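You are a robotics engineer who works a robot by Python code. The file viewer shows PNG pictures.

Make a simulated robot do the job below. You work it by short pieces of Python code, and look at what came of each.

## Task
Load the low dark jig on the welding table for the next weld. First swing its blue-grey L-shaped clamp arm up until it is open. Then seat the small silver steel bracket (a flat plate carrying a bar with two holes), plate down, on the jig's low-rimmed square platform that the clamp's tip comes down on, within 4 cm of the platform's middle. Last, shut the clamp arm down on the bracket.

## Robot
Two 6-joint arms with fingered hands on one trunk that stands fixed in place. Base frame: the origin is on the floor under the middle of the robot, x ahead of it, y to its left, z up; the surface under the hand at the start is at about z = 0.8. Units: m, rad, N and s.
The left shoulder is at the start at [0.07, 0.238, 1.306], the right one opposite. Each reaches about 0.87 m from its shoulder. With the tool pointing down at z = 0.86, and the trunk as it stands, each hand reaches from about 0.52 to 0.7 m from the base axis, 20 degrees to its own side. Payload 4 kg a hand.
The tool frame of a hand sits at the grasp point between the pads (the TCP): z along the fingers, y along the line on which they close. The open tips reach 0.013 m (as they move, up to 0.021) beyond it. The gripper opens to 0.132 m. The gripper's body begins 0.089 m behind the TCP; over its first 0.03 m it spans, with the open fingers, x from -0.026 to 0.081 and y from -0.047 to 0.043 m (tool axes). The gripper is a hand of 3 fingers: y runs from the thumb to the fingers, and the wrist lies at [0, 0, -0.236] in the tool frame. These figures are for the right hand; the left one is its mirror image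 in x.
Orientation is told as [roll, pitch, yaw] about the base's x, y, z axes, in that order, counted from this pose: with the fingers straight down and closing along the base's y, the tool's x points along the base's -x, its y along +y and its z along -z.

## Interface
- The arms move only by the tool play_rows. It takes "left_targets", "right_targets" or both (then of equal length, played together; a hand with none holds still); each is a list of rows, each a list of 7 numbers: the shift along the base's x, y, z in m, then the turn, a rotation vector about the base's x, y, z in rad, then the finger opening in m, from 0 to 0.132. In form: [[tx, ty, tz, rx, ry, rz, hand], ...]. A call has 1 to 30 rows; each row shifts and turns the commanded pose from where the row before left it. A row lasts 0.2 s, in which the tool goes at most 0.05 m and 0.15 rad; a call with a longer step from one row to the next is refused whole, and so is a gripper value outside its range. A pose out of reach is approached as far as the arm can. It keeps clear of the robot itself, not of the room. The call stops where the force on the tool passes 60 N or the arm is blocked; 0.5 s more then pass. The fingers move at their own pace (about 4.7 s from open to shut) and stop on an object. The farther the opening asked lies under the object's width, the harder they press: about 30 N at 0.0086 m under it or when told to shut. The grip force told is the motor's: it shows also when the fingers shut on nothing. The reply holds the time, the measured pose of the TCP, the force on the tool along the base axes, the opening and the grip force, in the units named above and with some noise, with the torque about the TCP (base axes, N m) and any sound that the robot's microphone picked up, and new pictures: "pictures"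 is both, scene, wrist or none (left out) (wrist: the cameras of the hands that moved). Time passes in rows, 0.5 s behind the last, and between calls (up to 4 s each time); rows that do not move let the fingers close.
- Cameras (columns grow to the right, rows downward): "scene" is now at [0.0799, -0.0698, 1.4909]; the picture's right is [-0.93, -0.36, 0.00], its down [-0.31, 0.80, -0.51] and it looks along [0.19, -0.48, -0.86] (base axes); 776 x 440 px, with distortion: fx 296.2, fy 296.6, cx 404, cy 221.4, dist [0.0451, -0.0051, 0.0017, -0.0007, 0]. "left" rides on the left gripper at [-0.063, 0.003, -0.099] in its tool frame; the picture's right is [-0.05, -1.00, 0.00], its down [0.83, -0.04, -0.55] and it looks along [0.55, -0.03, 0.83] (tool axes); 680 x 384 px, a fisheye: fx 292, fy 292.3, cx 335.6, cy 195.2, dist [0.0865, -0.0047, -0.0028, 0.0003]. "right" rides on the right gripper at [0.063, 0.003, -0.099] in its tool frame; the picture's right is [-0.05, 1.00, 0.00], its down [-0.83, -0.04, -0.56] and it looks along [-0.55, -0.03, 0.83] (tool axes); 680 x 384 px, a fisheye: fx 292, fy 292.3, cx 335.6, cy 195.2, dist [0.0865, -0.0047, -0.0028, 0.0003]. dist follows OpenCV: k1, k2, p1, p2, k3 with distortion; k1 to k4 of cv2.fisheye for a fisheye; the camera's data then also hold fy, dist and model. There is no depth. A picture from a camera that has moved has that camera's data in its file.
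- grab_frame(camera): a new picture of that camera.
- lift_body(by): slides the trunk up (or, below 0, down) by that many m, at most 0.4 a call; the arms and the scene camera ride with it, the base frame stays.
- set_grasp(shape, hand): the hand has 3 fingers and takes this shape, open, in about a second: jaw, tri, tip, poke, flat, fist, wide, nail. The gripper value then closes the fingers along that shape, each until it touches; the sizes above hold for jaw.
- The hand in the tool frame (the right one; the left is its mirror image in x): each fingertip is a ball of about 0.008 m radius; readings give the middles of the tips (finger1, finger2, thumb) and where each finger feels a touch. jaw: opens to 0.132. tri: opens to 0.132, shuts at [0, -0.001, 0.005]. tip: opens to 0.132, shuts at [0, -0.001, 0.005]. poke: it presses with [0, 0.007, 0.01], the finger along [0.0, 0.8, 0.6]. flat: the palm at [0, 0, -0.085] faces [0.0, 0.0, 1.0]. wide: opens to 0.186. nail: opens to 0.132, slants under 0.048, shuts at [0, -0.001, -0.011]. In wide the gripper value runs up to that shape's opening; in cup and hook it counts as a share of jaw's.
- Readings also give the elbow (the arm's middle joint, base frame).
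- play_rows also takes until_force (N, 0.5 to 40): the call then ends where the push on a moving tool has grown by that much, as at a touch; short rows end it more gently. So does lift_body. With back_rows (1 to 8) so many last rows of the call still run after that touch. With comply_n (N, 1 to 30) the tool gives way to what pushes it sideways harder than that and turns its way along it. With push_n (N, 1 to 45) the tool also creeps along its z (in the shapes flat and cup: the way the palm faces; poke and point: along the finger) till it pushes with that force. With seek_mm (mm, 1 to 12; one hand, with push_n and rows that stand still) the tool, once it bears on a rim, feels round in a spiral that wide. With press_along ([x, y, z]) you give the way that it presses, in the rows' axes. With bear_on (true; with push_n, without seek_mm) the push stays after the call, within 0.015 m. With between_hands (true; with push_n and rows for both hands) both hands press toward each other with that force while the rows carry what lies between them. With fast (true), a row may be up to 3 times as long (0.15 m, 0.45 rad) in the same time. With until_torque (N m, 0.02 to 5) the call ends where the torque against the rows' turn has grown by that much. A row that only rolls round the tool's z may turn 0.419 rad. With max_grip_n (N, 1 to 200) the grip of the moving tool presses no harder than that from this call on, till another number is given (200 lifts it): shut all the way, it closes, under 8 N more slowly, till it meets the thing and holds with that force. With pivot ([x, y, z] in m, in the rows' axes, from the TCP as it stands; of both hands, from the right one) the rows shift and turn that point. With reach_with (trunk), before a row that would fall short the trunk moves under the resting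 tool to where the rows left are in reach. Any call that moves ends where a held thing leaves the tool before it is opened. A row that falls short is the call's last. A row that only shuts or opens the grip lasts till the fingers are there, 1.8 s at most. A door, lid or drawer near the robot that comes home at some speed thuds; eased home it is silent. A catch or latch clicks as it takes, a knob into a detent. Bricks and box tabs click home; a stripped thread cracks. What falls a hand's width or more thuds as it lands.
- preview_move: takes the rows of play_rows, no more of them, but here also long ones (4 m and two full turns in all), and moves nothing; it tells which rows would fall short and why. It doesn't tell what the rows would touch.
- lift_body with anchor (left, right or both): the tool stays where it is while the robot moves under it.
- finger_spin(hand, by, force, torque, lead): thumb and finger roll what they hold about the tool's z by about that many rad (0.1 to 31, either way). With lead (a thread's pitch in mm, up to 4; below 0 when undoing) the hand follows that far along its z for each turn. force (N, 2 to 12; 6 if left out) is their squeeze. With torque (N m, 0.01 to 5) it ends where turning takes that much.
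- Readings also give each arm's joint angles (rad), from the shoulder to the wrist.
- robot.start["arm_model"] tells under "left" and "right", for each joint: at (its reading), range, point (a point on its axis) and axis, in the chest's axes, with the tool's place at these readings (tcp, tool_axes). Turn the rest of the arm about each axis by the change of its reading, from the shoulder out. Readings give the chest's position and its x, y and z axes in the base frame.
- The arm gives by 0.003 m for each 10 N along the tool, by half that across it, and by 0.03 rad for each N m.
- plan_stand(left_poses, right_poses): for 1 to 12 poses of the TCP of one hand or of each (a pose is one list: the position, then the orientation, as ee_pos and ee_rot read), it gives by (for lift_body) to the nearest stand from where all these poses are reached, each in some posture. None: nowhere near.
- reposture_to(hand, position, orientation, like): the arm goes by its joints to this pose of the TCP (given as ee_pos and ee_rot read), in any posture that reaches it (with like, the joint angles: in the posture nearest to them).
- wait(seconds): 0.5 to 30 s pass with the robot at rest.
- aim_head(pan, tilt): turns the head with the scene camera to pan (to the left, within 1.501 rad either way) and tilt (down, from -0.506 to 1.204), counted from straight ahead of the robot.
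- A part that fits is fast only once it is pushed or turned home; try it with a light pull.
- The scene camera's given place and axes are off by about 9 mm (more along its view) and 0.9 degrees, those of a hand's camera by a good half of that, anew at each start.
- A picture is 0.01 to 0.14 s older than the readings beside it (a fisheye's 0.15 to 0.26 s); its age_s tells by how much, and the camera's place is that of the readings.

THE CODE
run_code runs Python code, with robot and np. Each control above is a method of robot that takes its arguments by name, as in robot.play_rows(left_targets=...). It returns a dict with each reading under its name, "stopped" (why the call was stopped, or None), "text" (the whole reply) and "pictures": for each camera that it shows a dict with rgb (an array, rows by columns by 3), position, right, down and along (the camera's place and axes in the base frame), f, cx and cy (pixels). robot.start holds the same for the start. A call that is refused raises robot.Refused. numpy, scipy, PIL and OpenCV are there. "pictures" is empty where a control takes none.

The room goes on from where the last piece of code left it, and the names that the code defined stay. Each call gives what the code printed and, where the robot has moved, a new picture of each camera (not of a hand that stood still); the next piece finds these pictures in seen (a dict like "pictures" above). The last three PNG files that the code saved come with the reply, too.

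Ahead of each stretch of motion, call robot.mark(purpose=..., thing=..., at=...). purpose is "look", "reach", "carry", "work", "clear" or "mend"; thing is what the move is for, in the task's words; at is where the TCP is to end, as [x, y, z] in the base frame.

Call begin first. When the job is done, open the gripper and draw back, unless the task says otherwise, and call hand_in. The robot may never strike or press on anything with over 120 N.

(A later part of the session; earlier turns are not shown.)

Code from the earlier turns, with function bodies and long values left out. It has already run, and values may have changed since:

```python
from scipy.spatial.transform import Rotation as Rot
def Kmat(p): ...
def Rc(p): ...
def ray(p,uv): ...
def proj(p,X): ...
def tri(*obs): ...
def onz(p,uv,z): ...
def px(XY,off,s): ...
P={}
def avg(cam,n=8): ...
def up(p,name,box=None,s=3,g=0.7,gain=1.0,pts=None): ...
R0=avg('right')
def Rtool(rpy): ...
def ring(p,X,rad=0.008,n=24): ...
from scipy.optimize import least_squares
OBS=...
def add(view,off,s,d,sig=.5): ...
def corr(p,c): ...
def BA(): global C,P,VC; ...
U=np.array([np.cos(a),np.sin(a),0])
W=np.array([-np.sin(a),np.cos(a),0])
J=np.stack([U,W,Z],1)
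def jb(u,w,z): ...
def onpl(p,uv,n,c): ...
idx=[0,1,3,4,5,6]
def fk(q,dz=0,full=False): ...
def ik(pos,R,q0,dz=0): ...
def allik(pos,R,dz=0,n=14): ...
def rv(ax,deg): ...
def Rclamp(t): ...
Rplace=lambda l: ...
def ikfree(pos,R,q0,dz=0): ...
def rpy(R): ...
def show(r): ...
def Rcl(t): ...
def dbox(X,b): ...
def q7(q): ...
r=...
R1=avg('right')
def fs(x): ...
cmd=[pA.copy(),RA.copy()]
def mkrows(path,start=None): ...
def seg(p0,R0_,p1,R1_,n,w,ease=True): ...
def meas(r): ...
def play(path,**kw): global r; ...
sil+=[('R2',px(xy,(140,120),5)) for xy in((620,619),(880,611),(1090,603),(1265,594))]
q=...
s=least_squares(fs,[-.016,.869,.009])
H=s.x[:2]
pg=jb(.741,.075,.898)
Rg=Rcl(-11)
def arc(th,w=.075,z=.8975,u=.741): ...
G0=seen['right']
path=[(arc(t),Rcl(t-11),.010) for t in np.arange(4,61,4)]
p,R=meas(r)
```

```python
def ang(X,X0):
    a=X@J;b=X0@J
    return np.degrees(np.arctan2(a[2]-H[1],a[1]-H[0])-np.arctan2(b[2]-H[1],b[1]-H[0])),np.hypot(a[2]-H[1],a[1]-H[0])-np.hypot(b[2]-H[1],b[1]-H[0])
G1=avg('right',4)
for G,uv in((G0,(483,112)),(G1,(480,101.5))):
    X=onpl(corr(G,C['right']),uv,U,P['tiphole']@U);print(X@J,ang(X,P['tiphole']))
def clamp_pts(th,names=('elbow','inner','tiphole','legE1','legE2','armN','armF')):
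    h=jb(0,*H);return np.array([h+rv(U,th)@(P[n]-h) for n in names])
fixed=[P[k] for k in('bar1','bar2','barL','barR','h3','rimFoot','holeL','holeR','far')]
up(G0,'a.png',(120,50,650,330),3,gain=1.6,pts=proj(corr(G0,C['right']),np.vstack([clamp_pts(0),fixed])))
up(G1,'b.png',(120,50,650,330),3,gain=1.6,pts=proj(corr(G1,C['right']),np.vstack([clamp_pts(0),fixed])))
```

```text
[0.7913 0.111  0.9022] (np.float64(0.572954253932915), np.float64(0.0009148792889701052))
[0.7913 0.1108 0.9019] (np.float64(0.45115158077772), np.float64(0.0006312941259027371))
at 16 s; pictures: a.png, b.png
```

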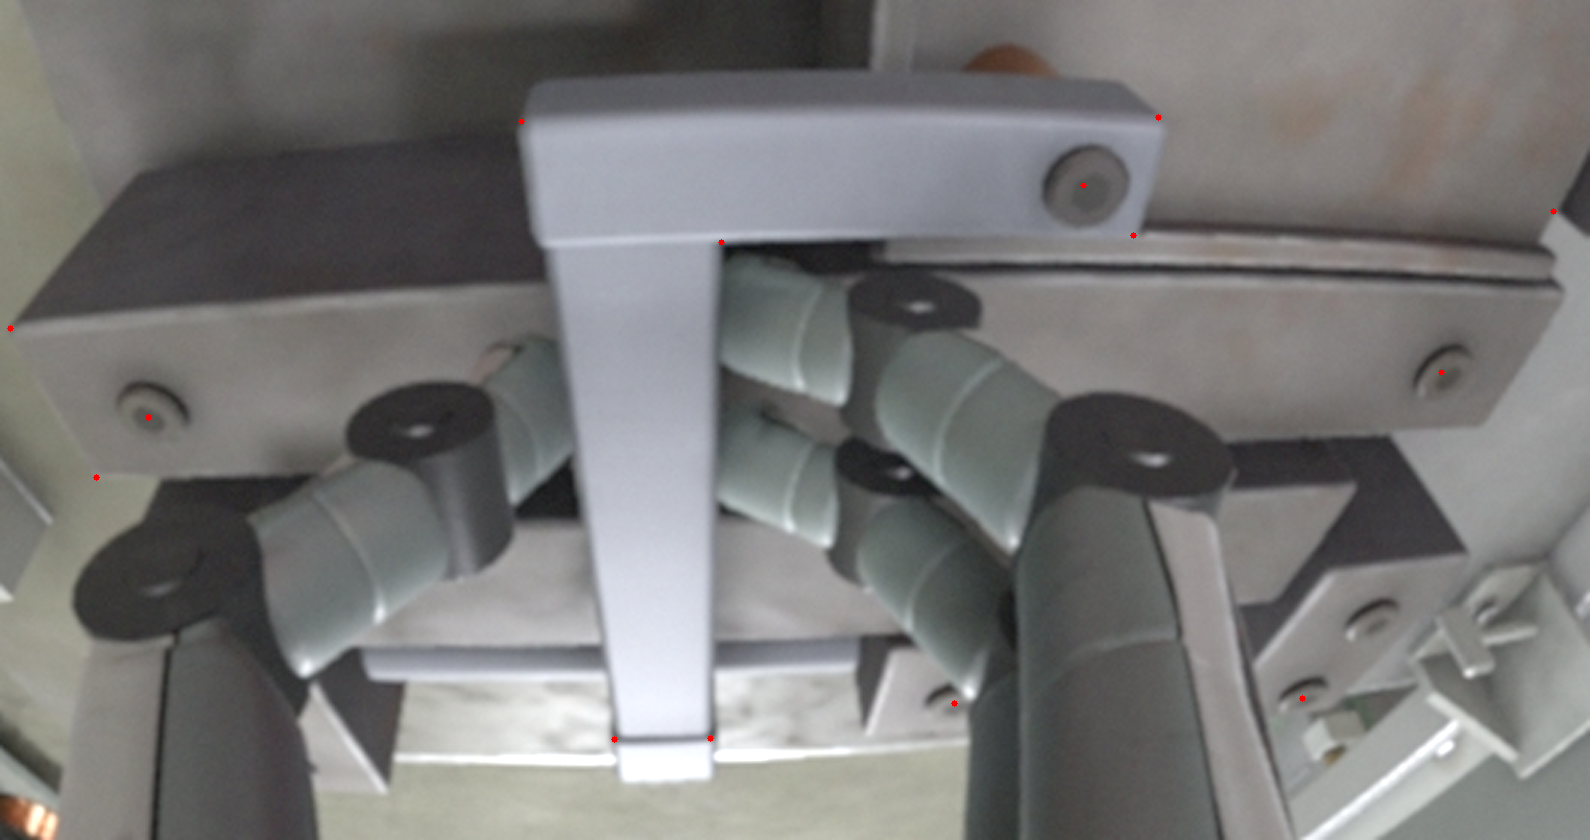

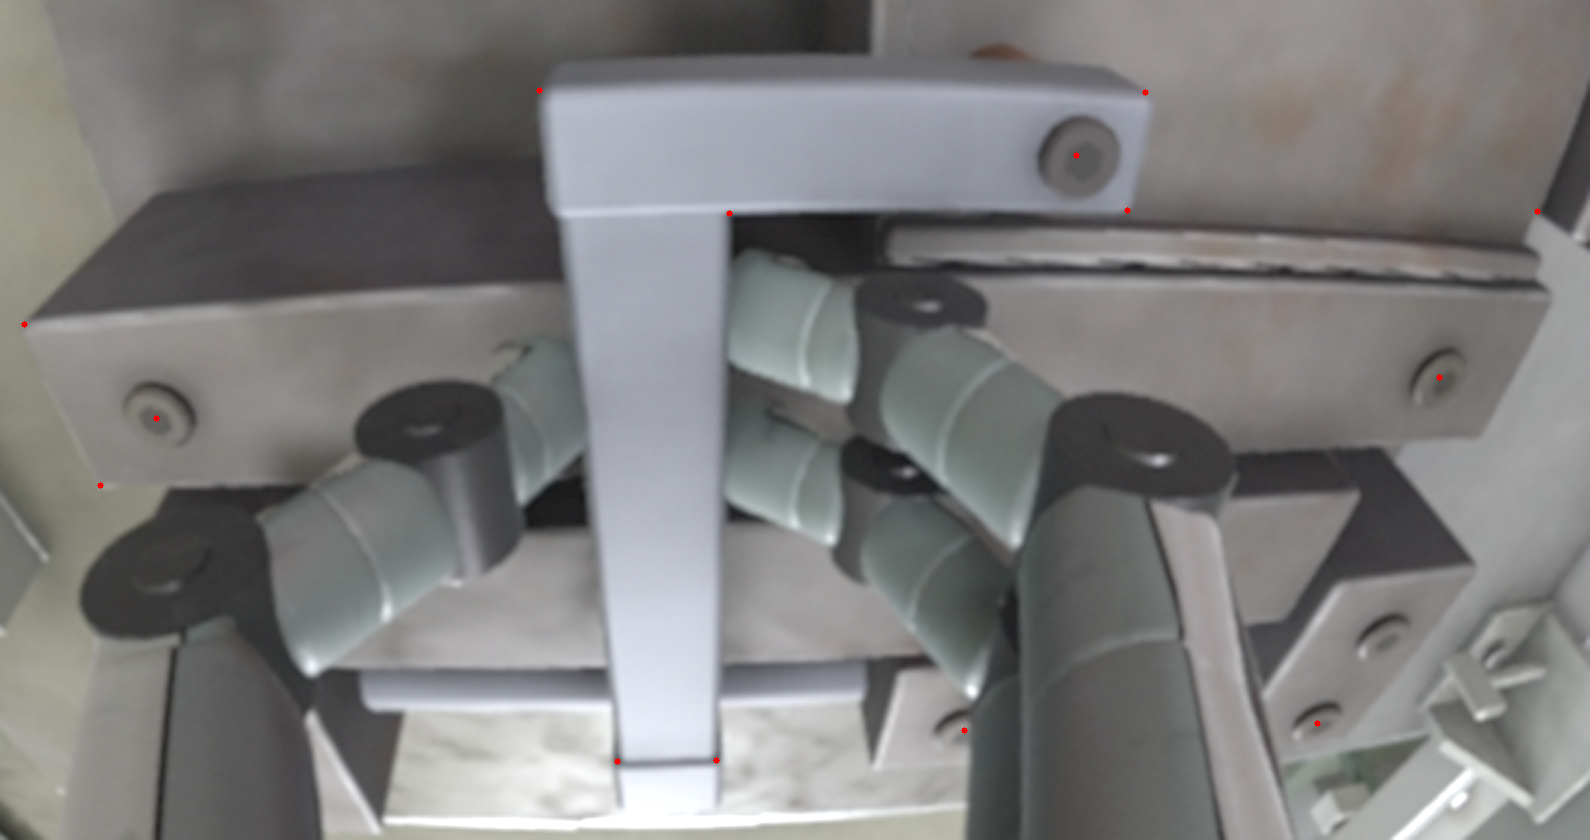

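```python
def fj(r): print('  F jig',np.array(r.get('right_mean force',r['right_contact_force']))@J,'T jig',np.array(r['right_ft_torque'])@J)
def about_h(p,th): 
    h=jb(0,*H);return h+rv(U,th)@(p-h)
p0,Rk=cmd[0].copy(),cmd[1].copy()
path=[(about_h(p0,t),Rk,.010) for t in (.6,1.2,1.8,2.4,2.4,2.4,2.4)]
play(path);fj(r)
G2=avg('right',4)
up(G2,'b.png',(120,50,650,330),3,gain=1.6,pts=proj(corr(G2,C['right']),np.vstack([clamp_pts(0),fixed])))
```

```text
stopped None t 17.9
  right_ee_pos [0.5752, -0.4693, 0.8997]
  right_ee_rot [-0.005, -0.095, -2.35]
  right_contact_force [5.5, 1.8, -5.8]
  right_mean force [3.93, 1.98, -5.69]
  right_ft_torque [-0.02, -0.09, 0.06]
  right_width 0.0193
  right_finger_force 30.7
  right_shape tip
  right_fingertips [[0.0126, 0.0165, 0.0042], [-0.0115, 0.0159, 0.0044], [0.0002, -0.0152, 0.0028]]
  right_touch [[0.012, 0.0112, 0.0036], [-0.0105, 0.0104, 0.0049], [-0.0002, -0.0091, 0.0028]]
  right_joint angles [0.714, 0.436, 0.0, 1.011, 0.251, -1.812, 0.531]
  right_elbow [0.2852, -0.3744, 1.1063]
  chest position [0.0075, -0.0005, 1.3044]
  jig [0.7386 0.0749 0.8997]
  err jig [ 0.      0.001  -0.0036] [ 0.001   0.002  -0.0002]
["right joints allow a turn about the tool's z of: [2.443, -3.491]"]
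  F jig [ 1.3789  4.179  -5.69  ] T jig [ 0.0495 -0.0778  0.06  ]
at 18 s; pictures: scene, b.png
```

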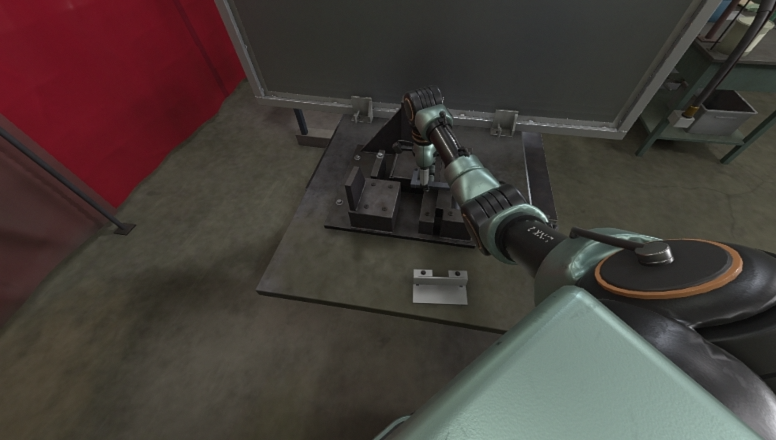

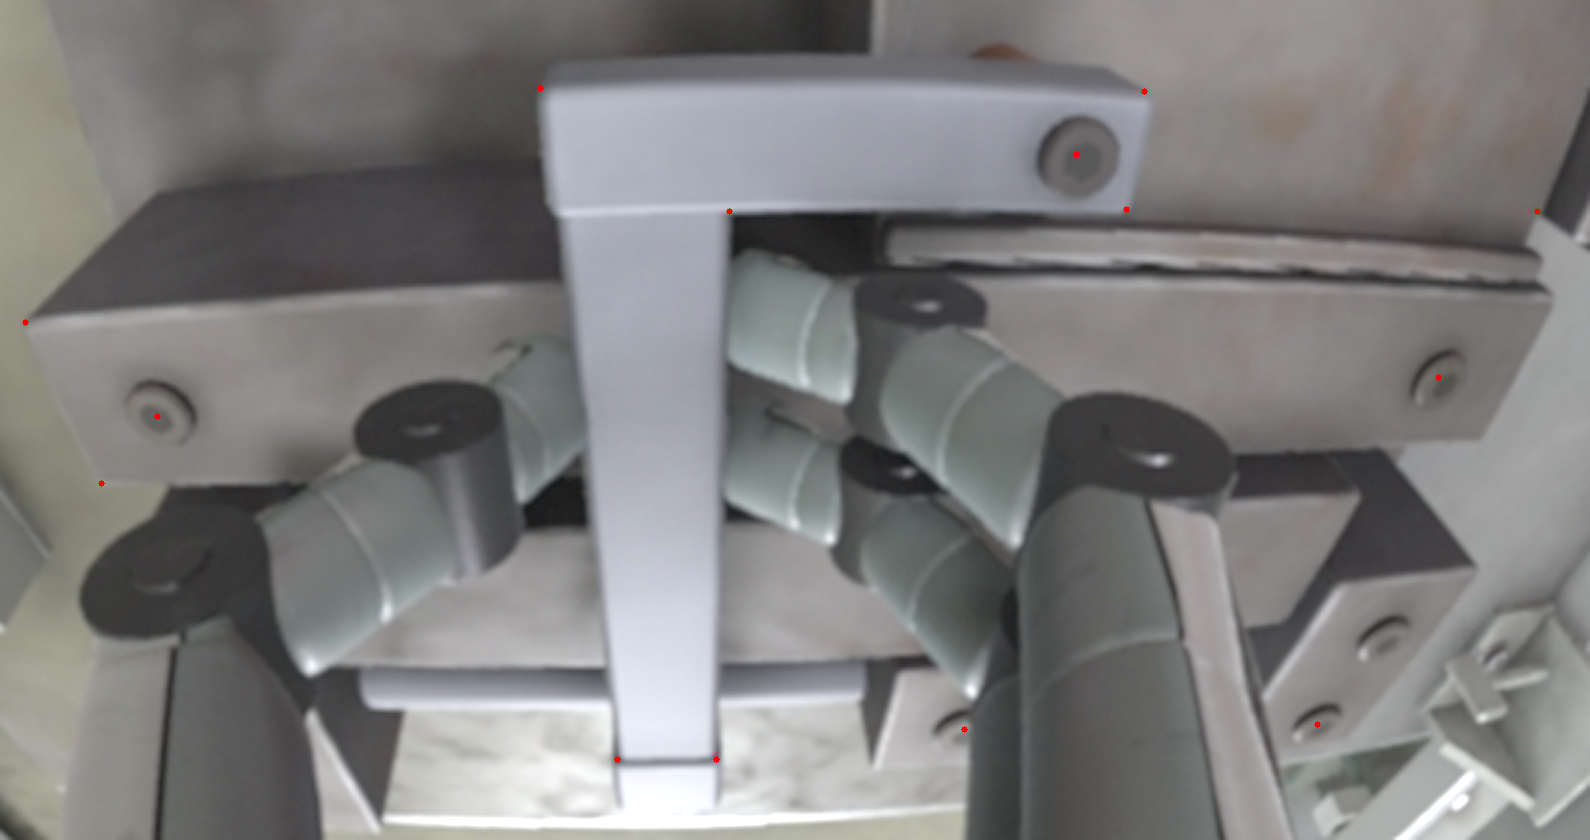

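```python
path=[(about_h(p0,t)+W*.001,Rk,.010) for t in (3.4,4.4,5.4,6.4,7.4,8.4,8.4,8.4,8.4)]
play(path);fj(r)
G2=avg('right',4)
up(G2,'b.png',(120,50,650,330),3,gain=1.6,pts=proj(corr(G2,C['right']),np.vstack([clamp_pts(0),fixed])))
```

```text
stopped None t 19.9
  right_ee_pos [0.5751, -0.4696, 0.9005]
  right_ee_rot [-0.013, -0.092, -2.347]
  right_contact_force [9.3, 4.6, -20.5]
  right_mean force [9.53, 5.04, -20.34]
  right_ft_torque [-0.01, -0.06, 0.0]
  right_width 0.018
  right_finger_force 28.9
  right_shape tip
  right_fingertips [[0.0116, 0.0175, 0.005], [-0.0117, 0.0152, 0.0051], [0.0002, -0.0152, 0.0028]]
  right_touch [[0.0122, 0.011, 0.0053], [-0.0111, 0.0104, 0.0056], [0.0002, -0.0093, 0.0034]]
  right_joint angles [0.703, 0.445, 0.0, 1.037, 0.269, -1.829, 0.532]
  right_elbow [0.2798, -0.3747, 1.1016]
  chest position [0.0091, -0.001, 1.3036]
  jig [0.7387 0.0746 0.9005]
  err jig [ 0.0001  0.0033 -0.0124] [0.0039 0.01   0.0021]
["right joints allow a turn about the tool's z of: [2.443, -3.491]"]
  F jig [  3.1749  10.3025 -20.34  ] T jig [ 0.0354 -0.0495  0.    ]
at 20 s; pictures: scene, b.png
```

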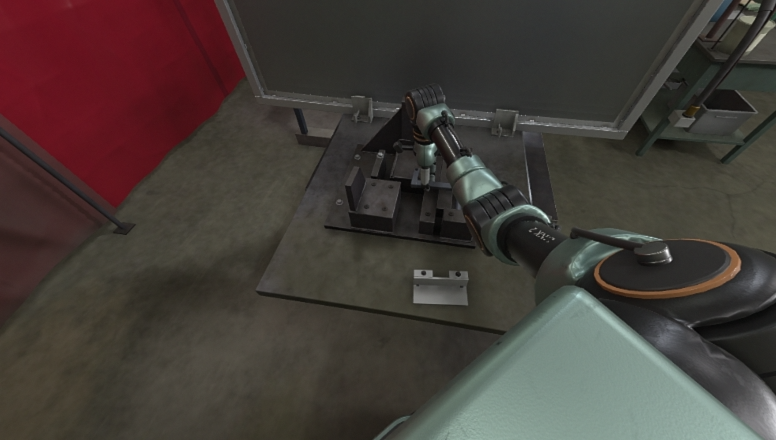

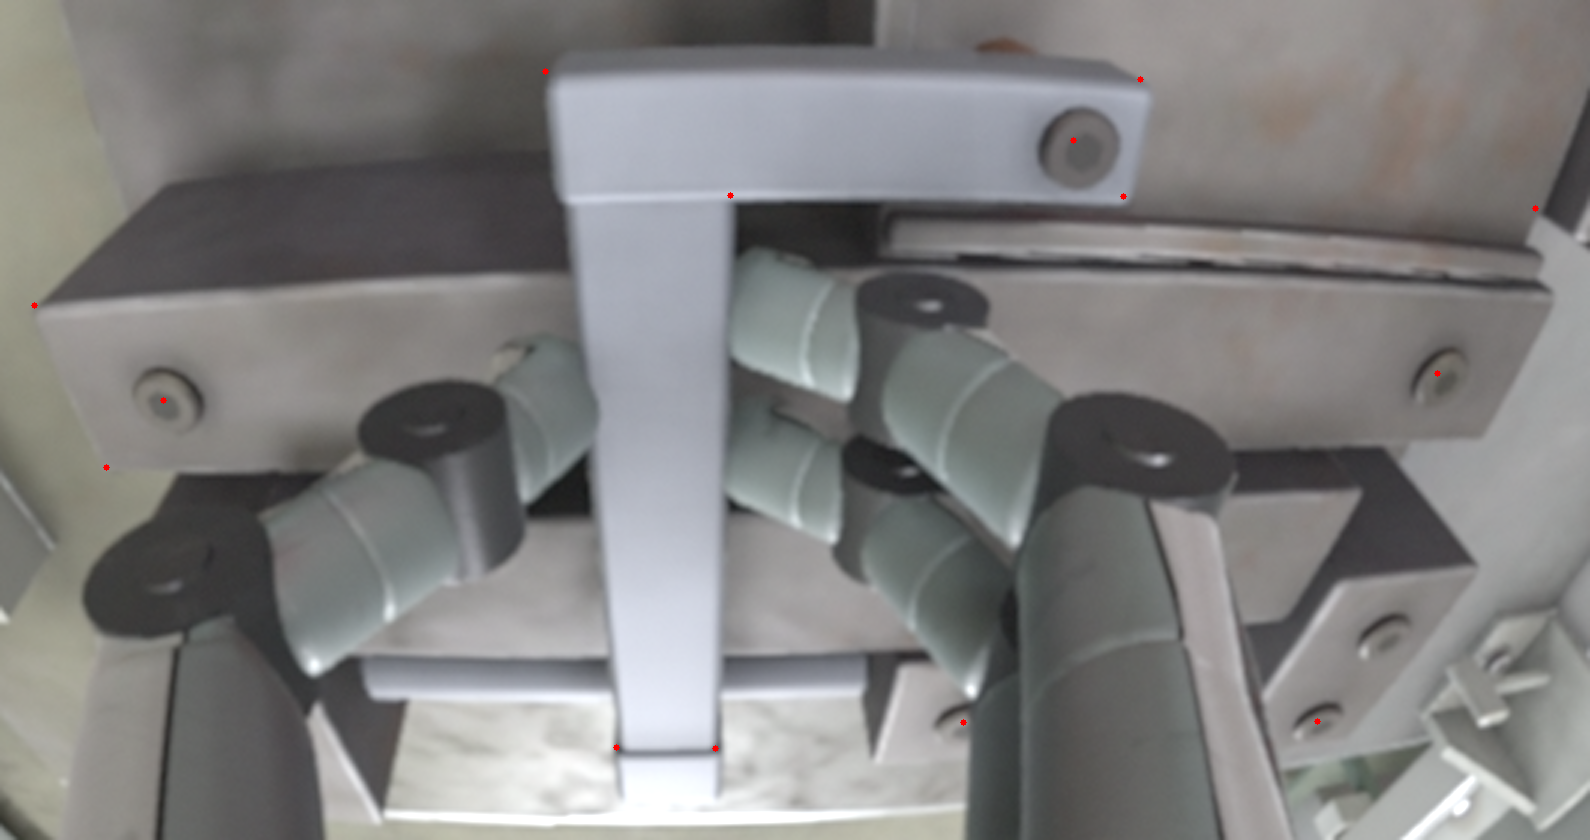

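```python
pg=jb(.740,.076,.888);Rg=Rcl(-5)
robot.mark(purpose="mend",thing="clamp arm",at=pg.tolist())
pm=jb(.7387,.075,.900)
path=seg(*cmd,pm,Rg,3,.010)+[(pm,Rg,.028)]+seg(pm,Rg,pg,Rg,4,.028)+[(pg,Rg,.028),(pg,Rg,0.),(pg,Rg,0.),(pg,Rg,0.)]
play(path);fj(r)
G2=avg('right',4)
up(G2,'b.png',(120,20,650,330),3,gain=1.6,pts=proj(corr(G2,C['right']),np.vstack([clamp_pts(0),fixed])))
```

```text
stopped None t 24.1
  right_ee_pos [0.5763, -0.4697, 0.888]
  right_ee_rot [-0.009, -0.089, -2.355]
  right_contact_force [-2.0, 1.3, 1.0]
  right_mean force [-0.95, 0.51, 1.92]
  right_ft_torque [0.19, 0.13, 0.01]
  right_width 0.0126
  right_finger_force 29.7
  right_shape tip
  right_fingertips [[0.0121, 0.0106, 0.0049], [-0.0114, 0.0119, 0.0054], [0.0, -0.0129, 0.0016]]
  right_touch [[0.0109, 0.011, -0.0029], [-0.0103, 0.0109, 0.0046], [0.002, -0.0112, 0.0042]]
  right_joint angles [0.719, 0.428, 0.0, 0.963, 0.248, -1.772, 0.529]
  right_elbow [0.2862, -0.3712, 1.1082]
  chest position [0.0025, -0.0002, 1.3042]
  jig [0.7396 0.0754 0.888 ]
  err jig [-0.0004 -0.0006  0.    ] [-0.0017  0.009   0.0004]
["right joints allow a turn about the tool's z of: [2.443, -3.491]"]
  F jig [-1.0324 -0.3111  1.92  ] T jig [0.0424 0.2263 0.01  ]
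at 24 s; pictures: scene, right, b.png
```

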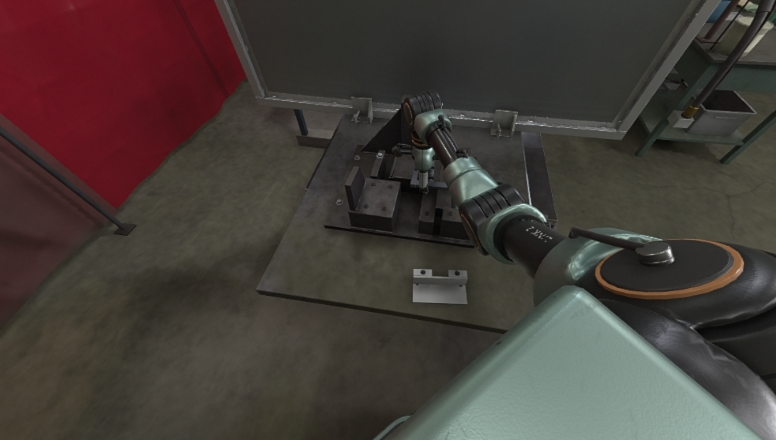

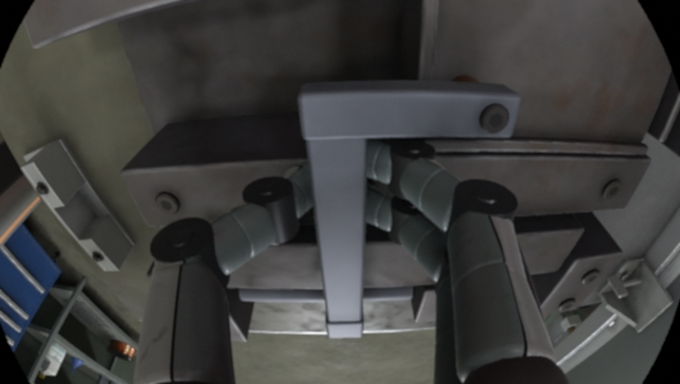

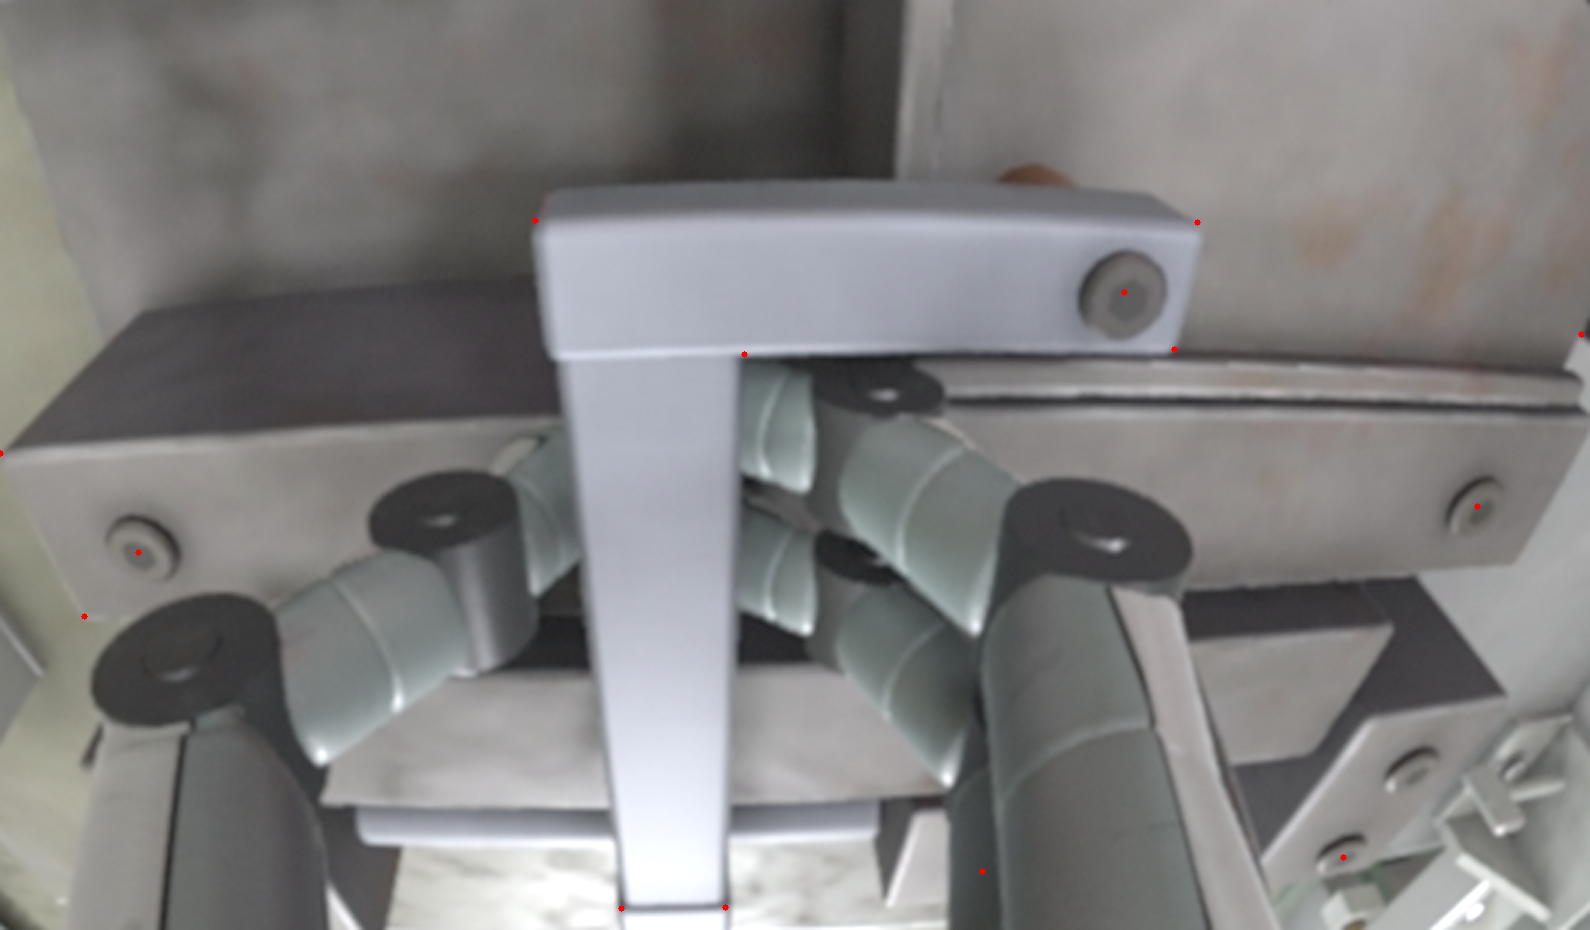

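```python
robot.mark(purpose="work",thing="clamp arm",at=about_h(pg,85).tolist())
path=seg(pg,Rg,pg+jb(0,-.002,.024),Rcl(-4),10,0.,ease=False);path+=[path[-1]]*2
play(path);fj(r)
G2=avg('right',4)
up(G2,'b.png',(120,20,650,330),3,gain=1.6,pts=proj(corr(G2,C['right']),np.vstack([clamp_pts(0),fixed])))
```

```text
stopped None t 26.6
  right_ee_pos [0.5759, -0.4689, 0.8903]
  right_ee_rot [-0.021, -0.081, -2.35]
  right_contact_force [6.8, 5.5, -42.4]
  right_mean force [5.91, 5.59, -42.11]
  right_ft_torque [0.11, 0.12, 0.0]
  right_width 0.0108
  right_finger_force 30.0
  right_shape tip
  right_fingertips [[0.0121, 0.0106, 0.0049], [-0.0114, 0.0119, 0.0054], [-0.0007, -0.0122, 0.0034]]
  right_touch [[0.0109, 0.0112, -0.0006], [-0.0117, 0.0119, -0.0004], [-0.0004, -0.0088, -0.0001]]
  right_joint angles [0.693, 0.442, 0.0, 1.026, 0.283, -1.808, 0.541]
  right_elbow [0.2762, -0.3739, 1.0989]
  chest position [0.0105, -0.0034, 1.3038]
  jig [0.7388 0.0757 0.8903]
  err jig [-0.0012  0.0017 -0.0217] [-0.0113  0.0209  0.0046]
["right joints allow a turn about the tool's z of: [2.443, -3.491]"]
  F jig [  0.2263   8.1317 -42.11  ] T jig [-0.0071  0.1626  0.    ]
at 27 s; pictures: scene, left, b.png
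```

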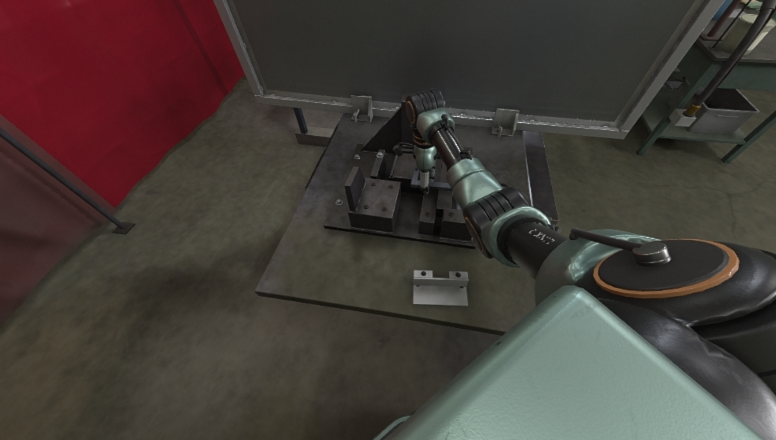

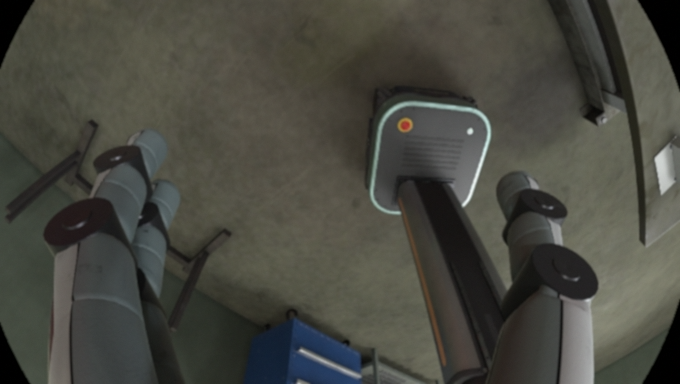

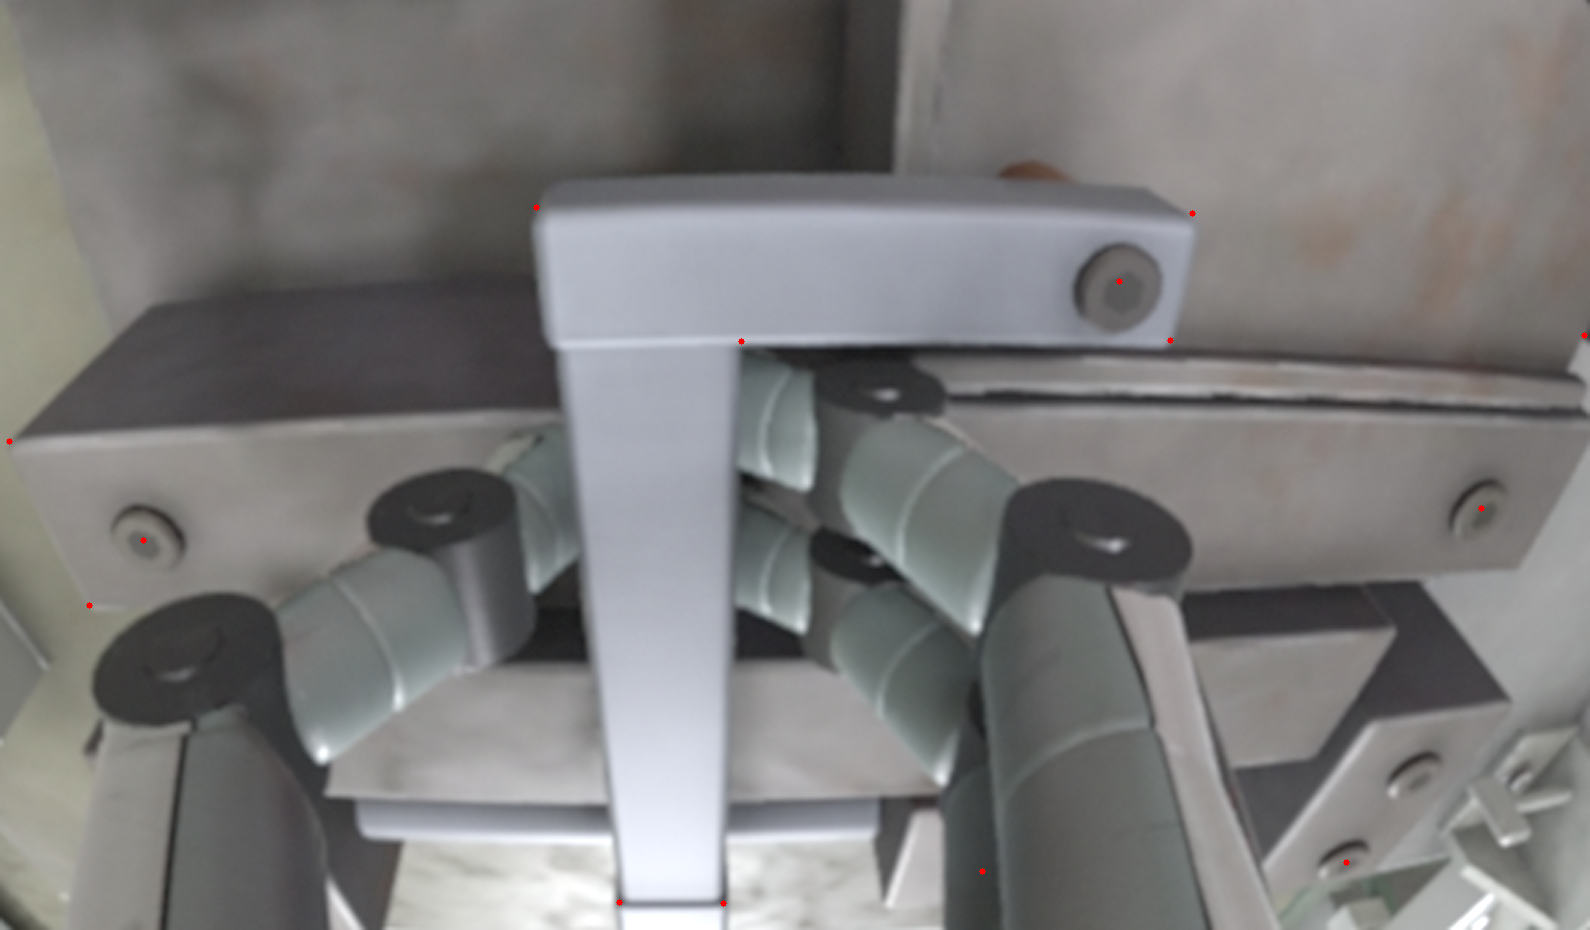

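```python
up(R0,'a.png',(195,50,400,270),7,gain=1.8)
up(R1,'b.png',(180,120,470,260),5,gain=1.8)
up(R0,'c.png',(235,150,495,370),6,gain=2.0)
print(r['text'])
```

```text
time: 26.6
left_ee_pos: [0.4153, 0.358, 1.0776]
left_ee_rot: [0.003, 0.007, 0.0]
left_contact_force: [-0.3, 0.7, 1.0]
left_mean force: [-0.04, -0.02, -0.08]
left_ft_torque: [0.0, 0.03, 0.01]
left_width: 0.1319
left_finger_force: 0.1
left_shape: jaw
left_fingertips: [[-0.0117, 0.0737, 0.0047], [0.012, 0.0736, 0.0055], [-0.0001, -0.0753, 0.004]]
left_joint angles: [-0.346, 2.358, 0.0, 2.142, -1.058, 0.866, -1.045]
left_elbow: [0.1767, 0.4642, 1.5098]
right_ee_pos: [0.5759, -0.4689, 0.8903]
right_ee_rot: [-0.021, -0.081, -2.35]
right_contact_force: [6.8, 5.5, -42.4]
right_mean force: [5.91, 5.59, -42.11]
right_ft_torque: [0.11, 0.12, 0.0]
right_width: 0.0108
right_finger_force: 30.0
right_shape: tip
right_fingertips: [[0.0121, 0.0106, 0.0049], [-0.0114, 0.0119, 0.0054], [-0.0007, -0.0122, 0.0034]]
right_touch: [[0.0109, 0.0112, -0.0006], [-0.0117, 0.0119, -0.0004], [-0.0004, -0.0088, -0.0001]]
right_joint angles: [0.693, 0.442, 0.0, 1.026, 0.283, -1.808, 0.541]
right_elbow: [0.2762, -0.3739, 1.0989]
right joints allow a turn about the tool's z of: [2.443, -3.491]
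trunk travel left (down, up): [-0.751, 0.189]
chest position: [0.0105, -0.0034, 1.3038]
chest axes: [[1.0, 0.0002, -0.0091], [-0.0002, 1.0, 0.0033], [0.0091, -0.0033, 1.0]]
head pan, tilt: [-0.621, 0.901]
at 27 s; pictures: a.png, b.png, c.png
```

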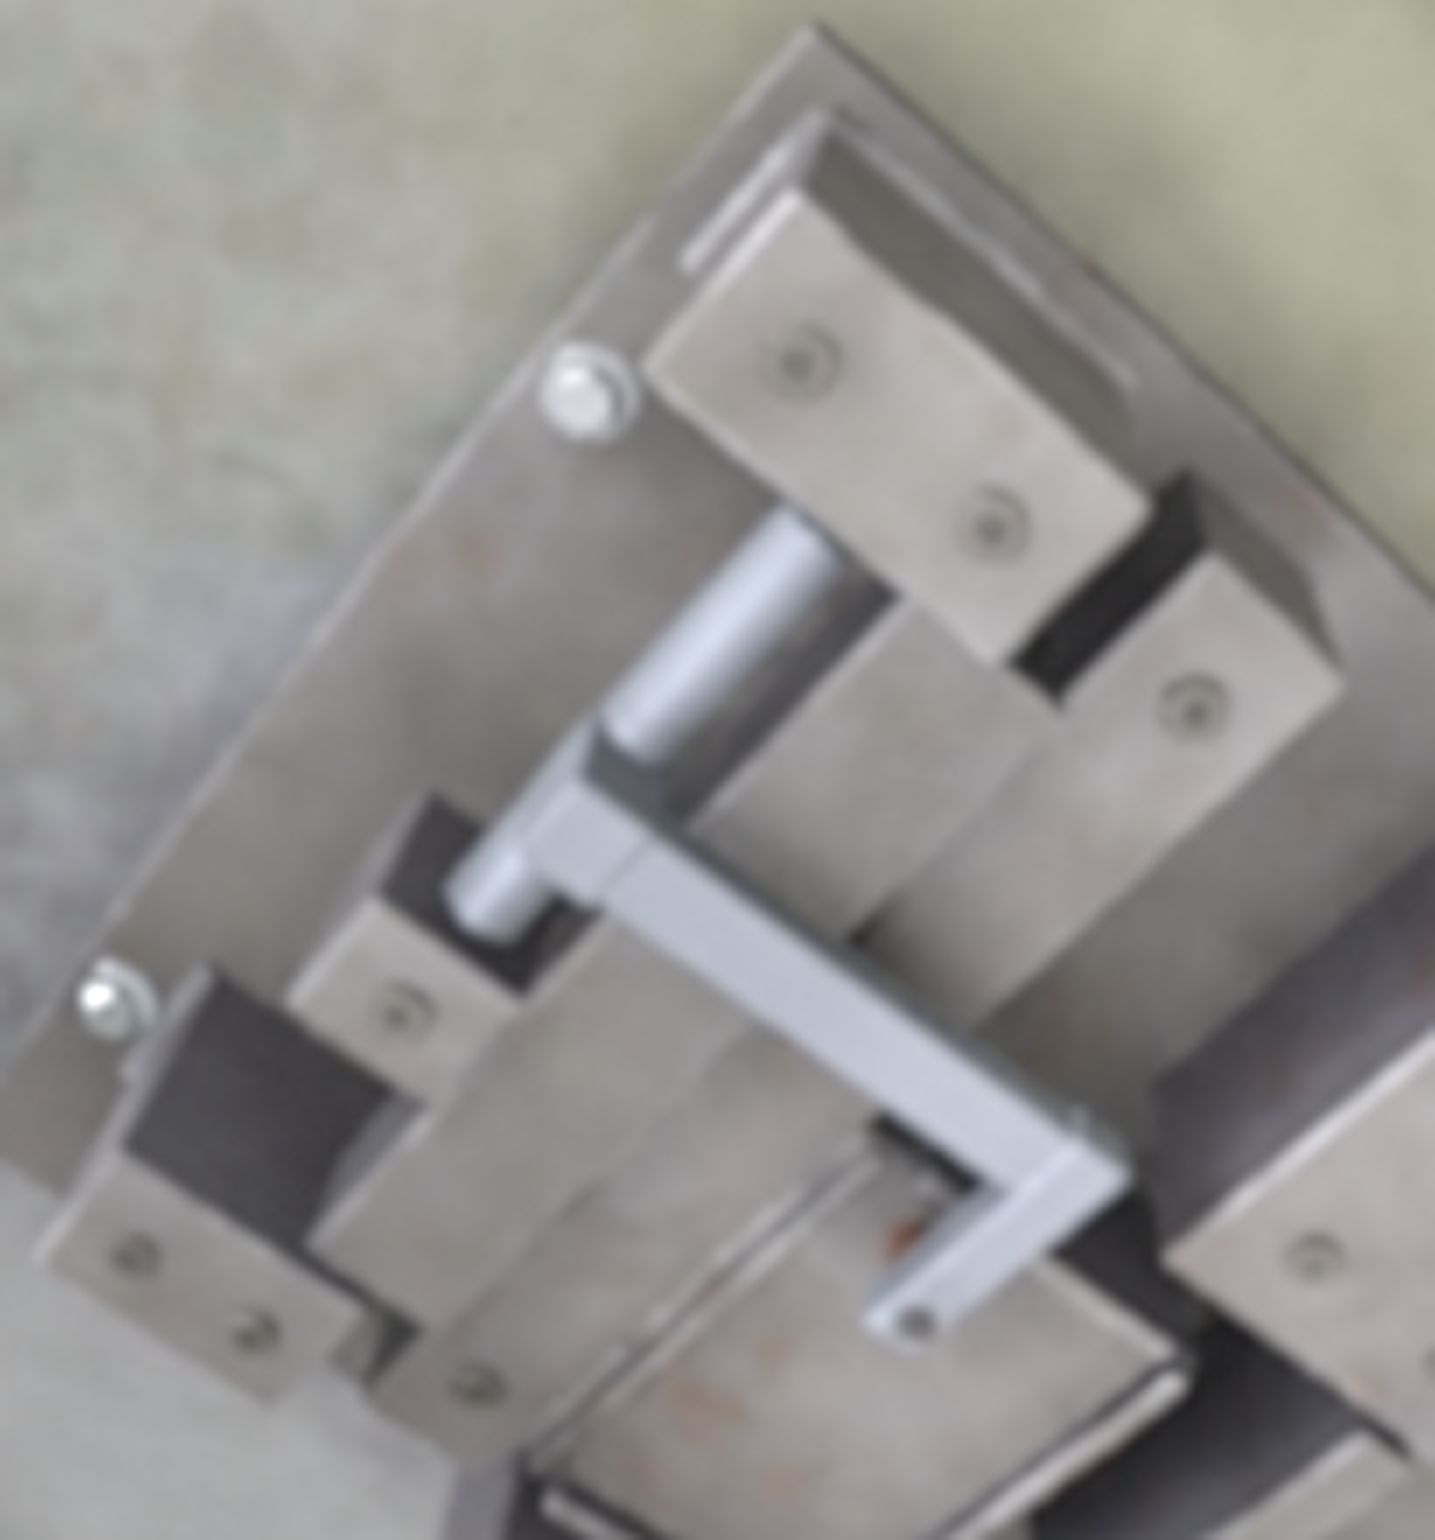

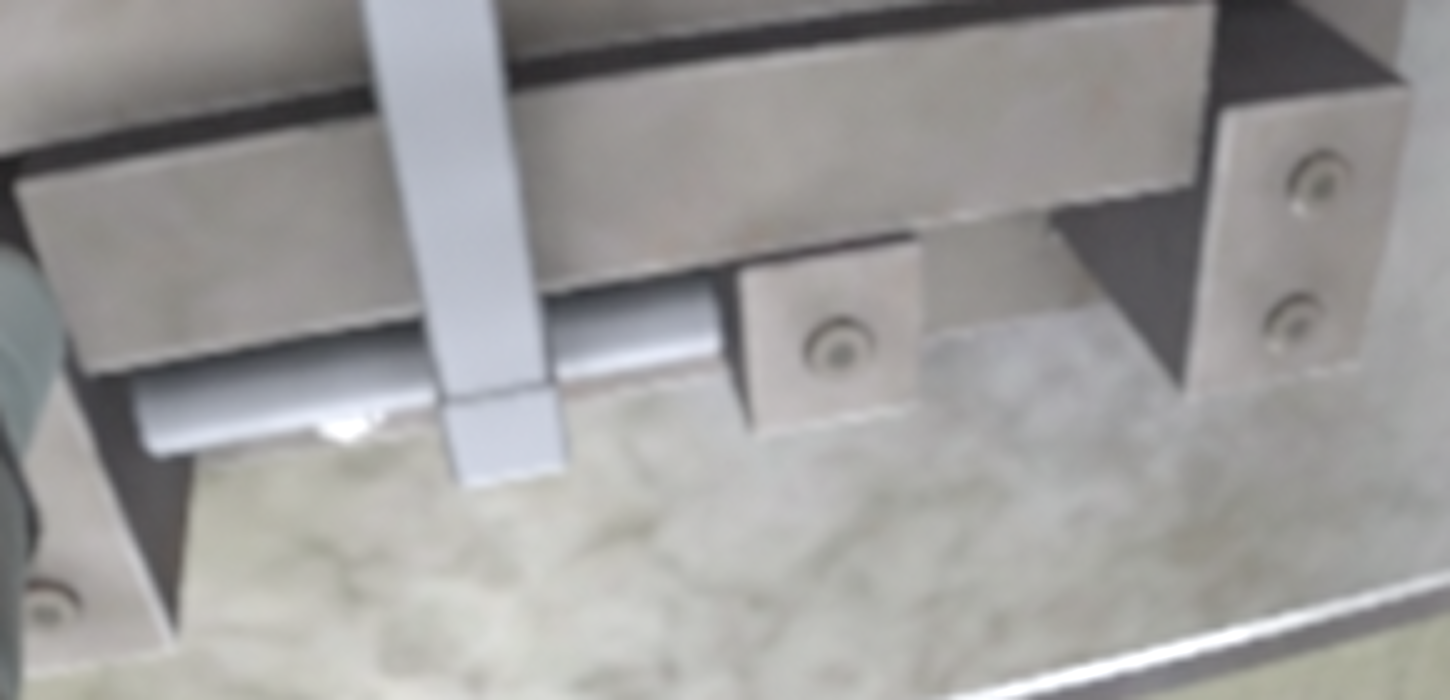

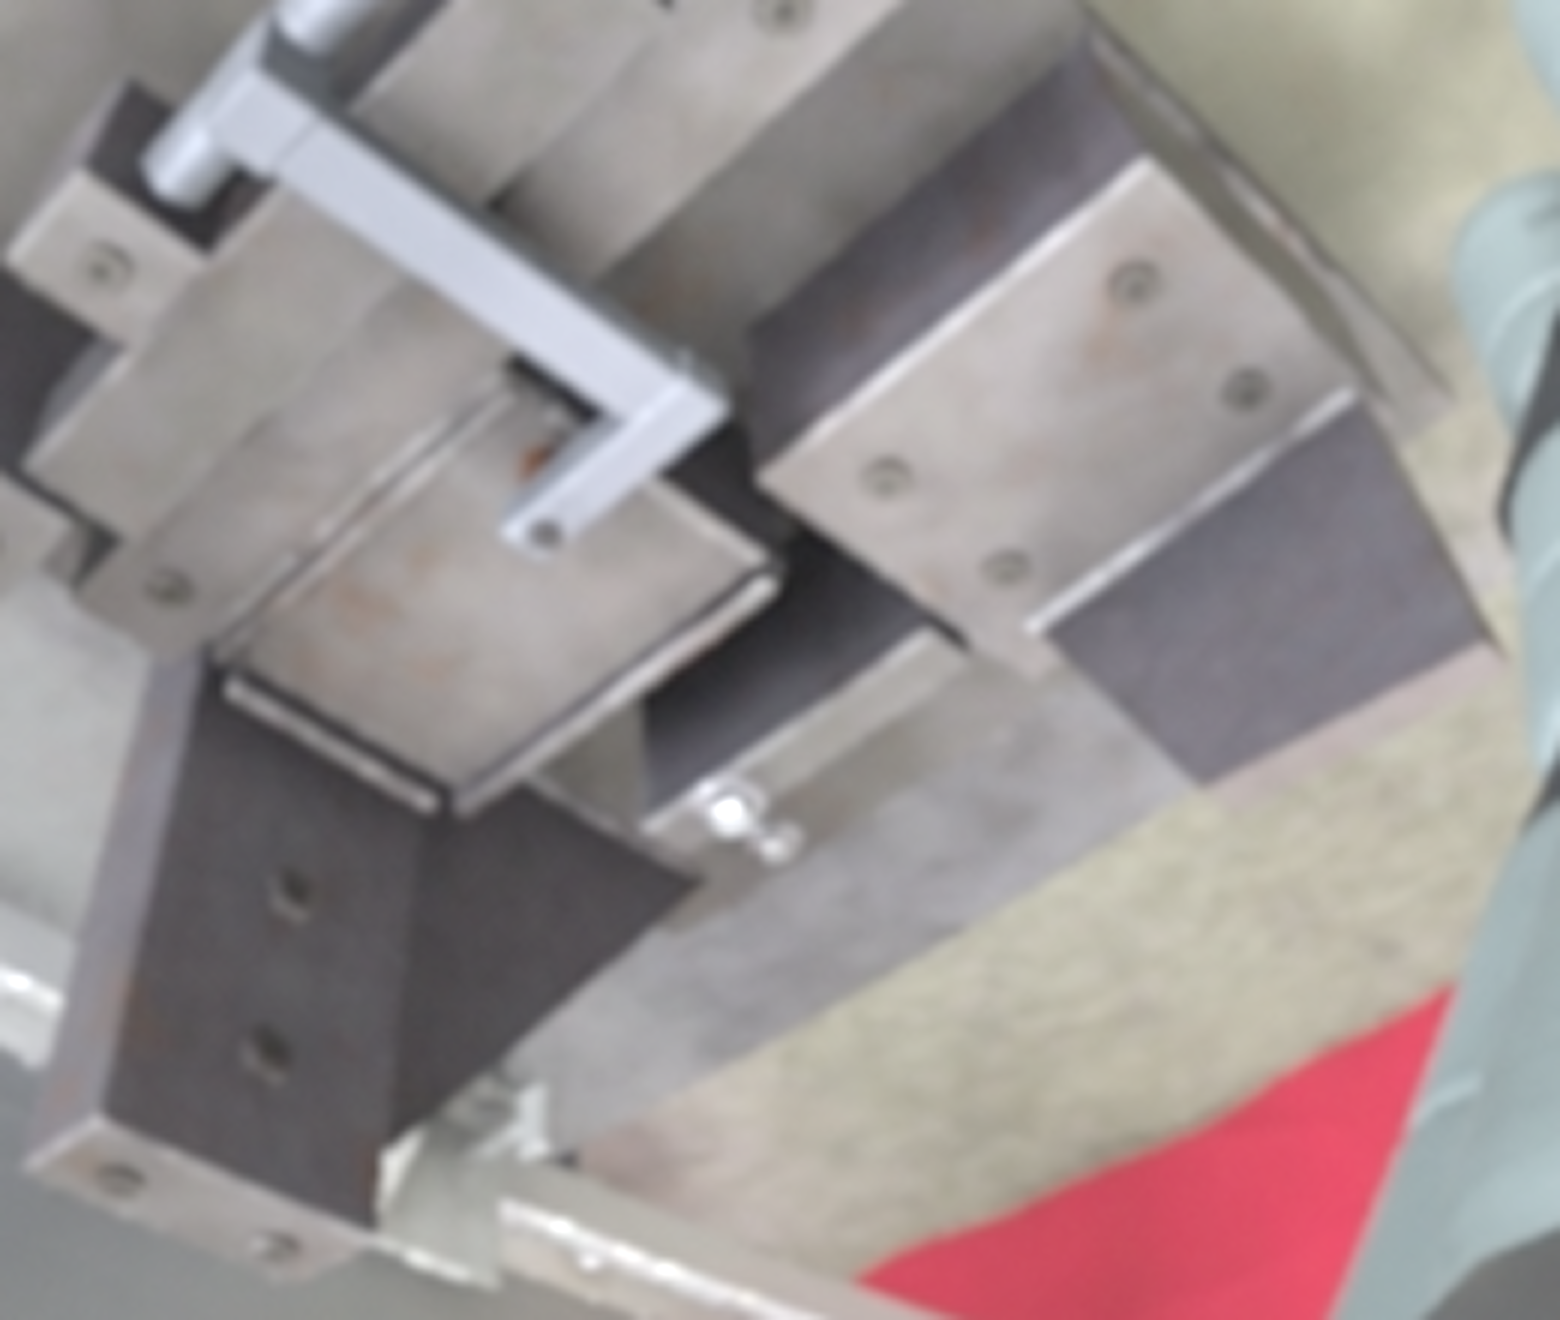

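```python
path=seg(*cmd,pg+jb(0,-.0025,.031),Rcl(-3),5,0.,ease=False);path+=[path[-1]]*3
play(path);fj(r)
G2=avg('right',4)
up(G2,'b.png',(120,20,650,330),3,gain=1.6,pts=proj(corr(G2,C['right']),np.vstack([clamp_pts(0),fixed])))
```

```text
stopped None t 28.5
  right_ee_pos [0.575, -0.4679, 0.8922]
  right_ee_rot [-0.035, -0.06, -2.348]
  right_contact_force [8.4, 7.8, -48.3]
  right_mean force [9.17, 6.35, -49.88]
  right_ft_torque [0.25, 0.23, 0.08]
  right_width 0.0087
  right_finger_force 29.6
  right_shape tip
  right_fingertips [[0.0125, 0.0138, 0.0066], [-0.0122, 0.0148, 0.007], [0.0003, -0.0136, 0.004]]
  right_touch [[0.0111, 0.0117, 0.0021], [-0.0119, 0.012, 0.0019], [0.0004, -0.0084, 0.0018]]
  right_joint angles [0.684, 0.457, 0.0, 1.045, 0.321, -1.819, 0.543]
  right_elbow [0.2743, -0.3779, 1.1007]
  chest position [0.0127, -0.0041, 1.3051]
  jig [0.7374 0.0757 0.8922]
  err jig [-0.0026  0.0022 -0.0268] [-0.0078  0.0349  0.0062]
["right joints allow a turn about the tool's z of: [2.443, -3.491]"]
  F jig [  1.994   10.9743 -49.88  ] T jig [0.0141 0.3394 0.08  ]
at 29 s; pictures: scene, b.png
```

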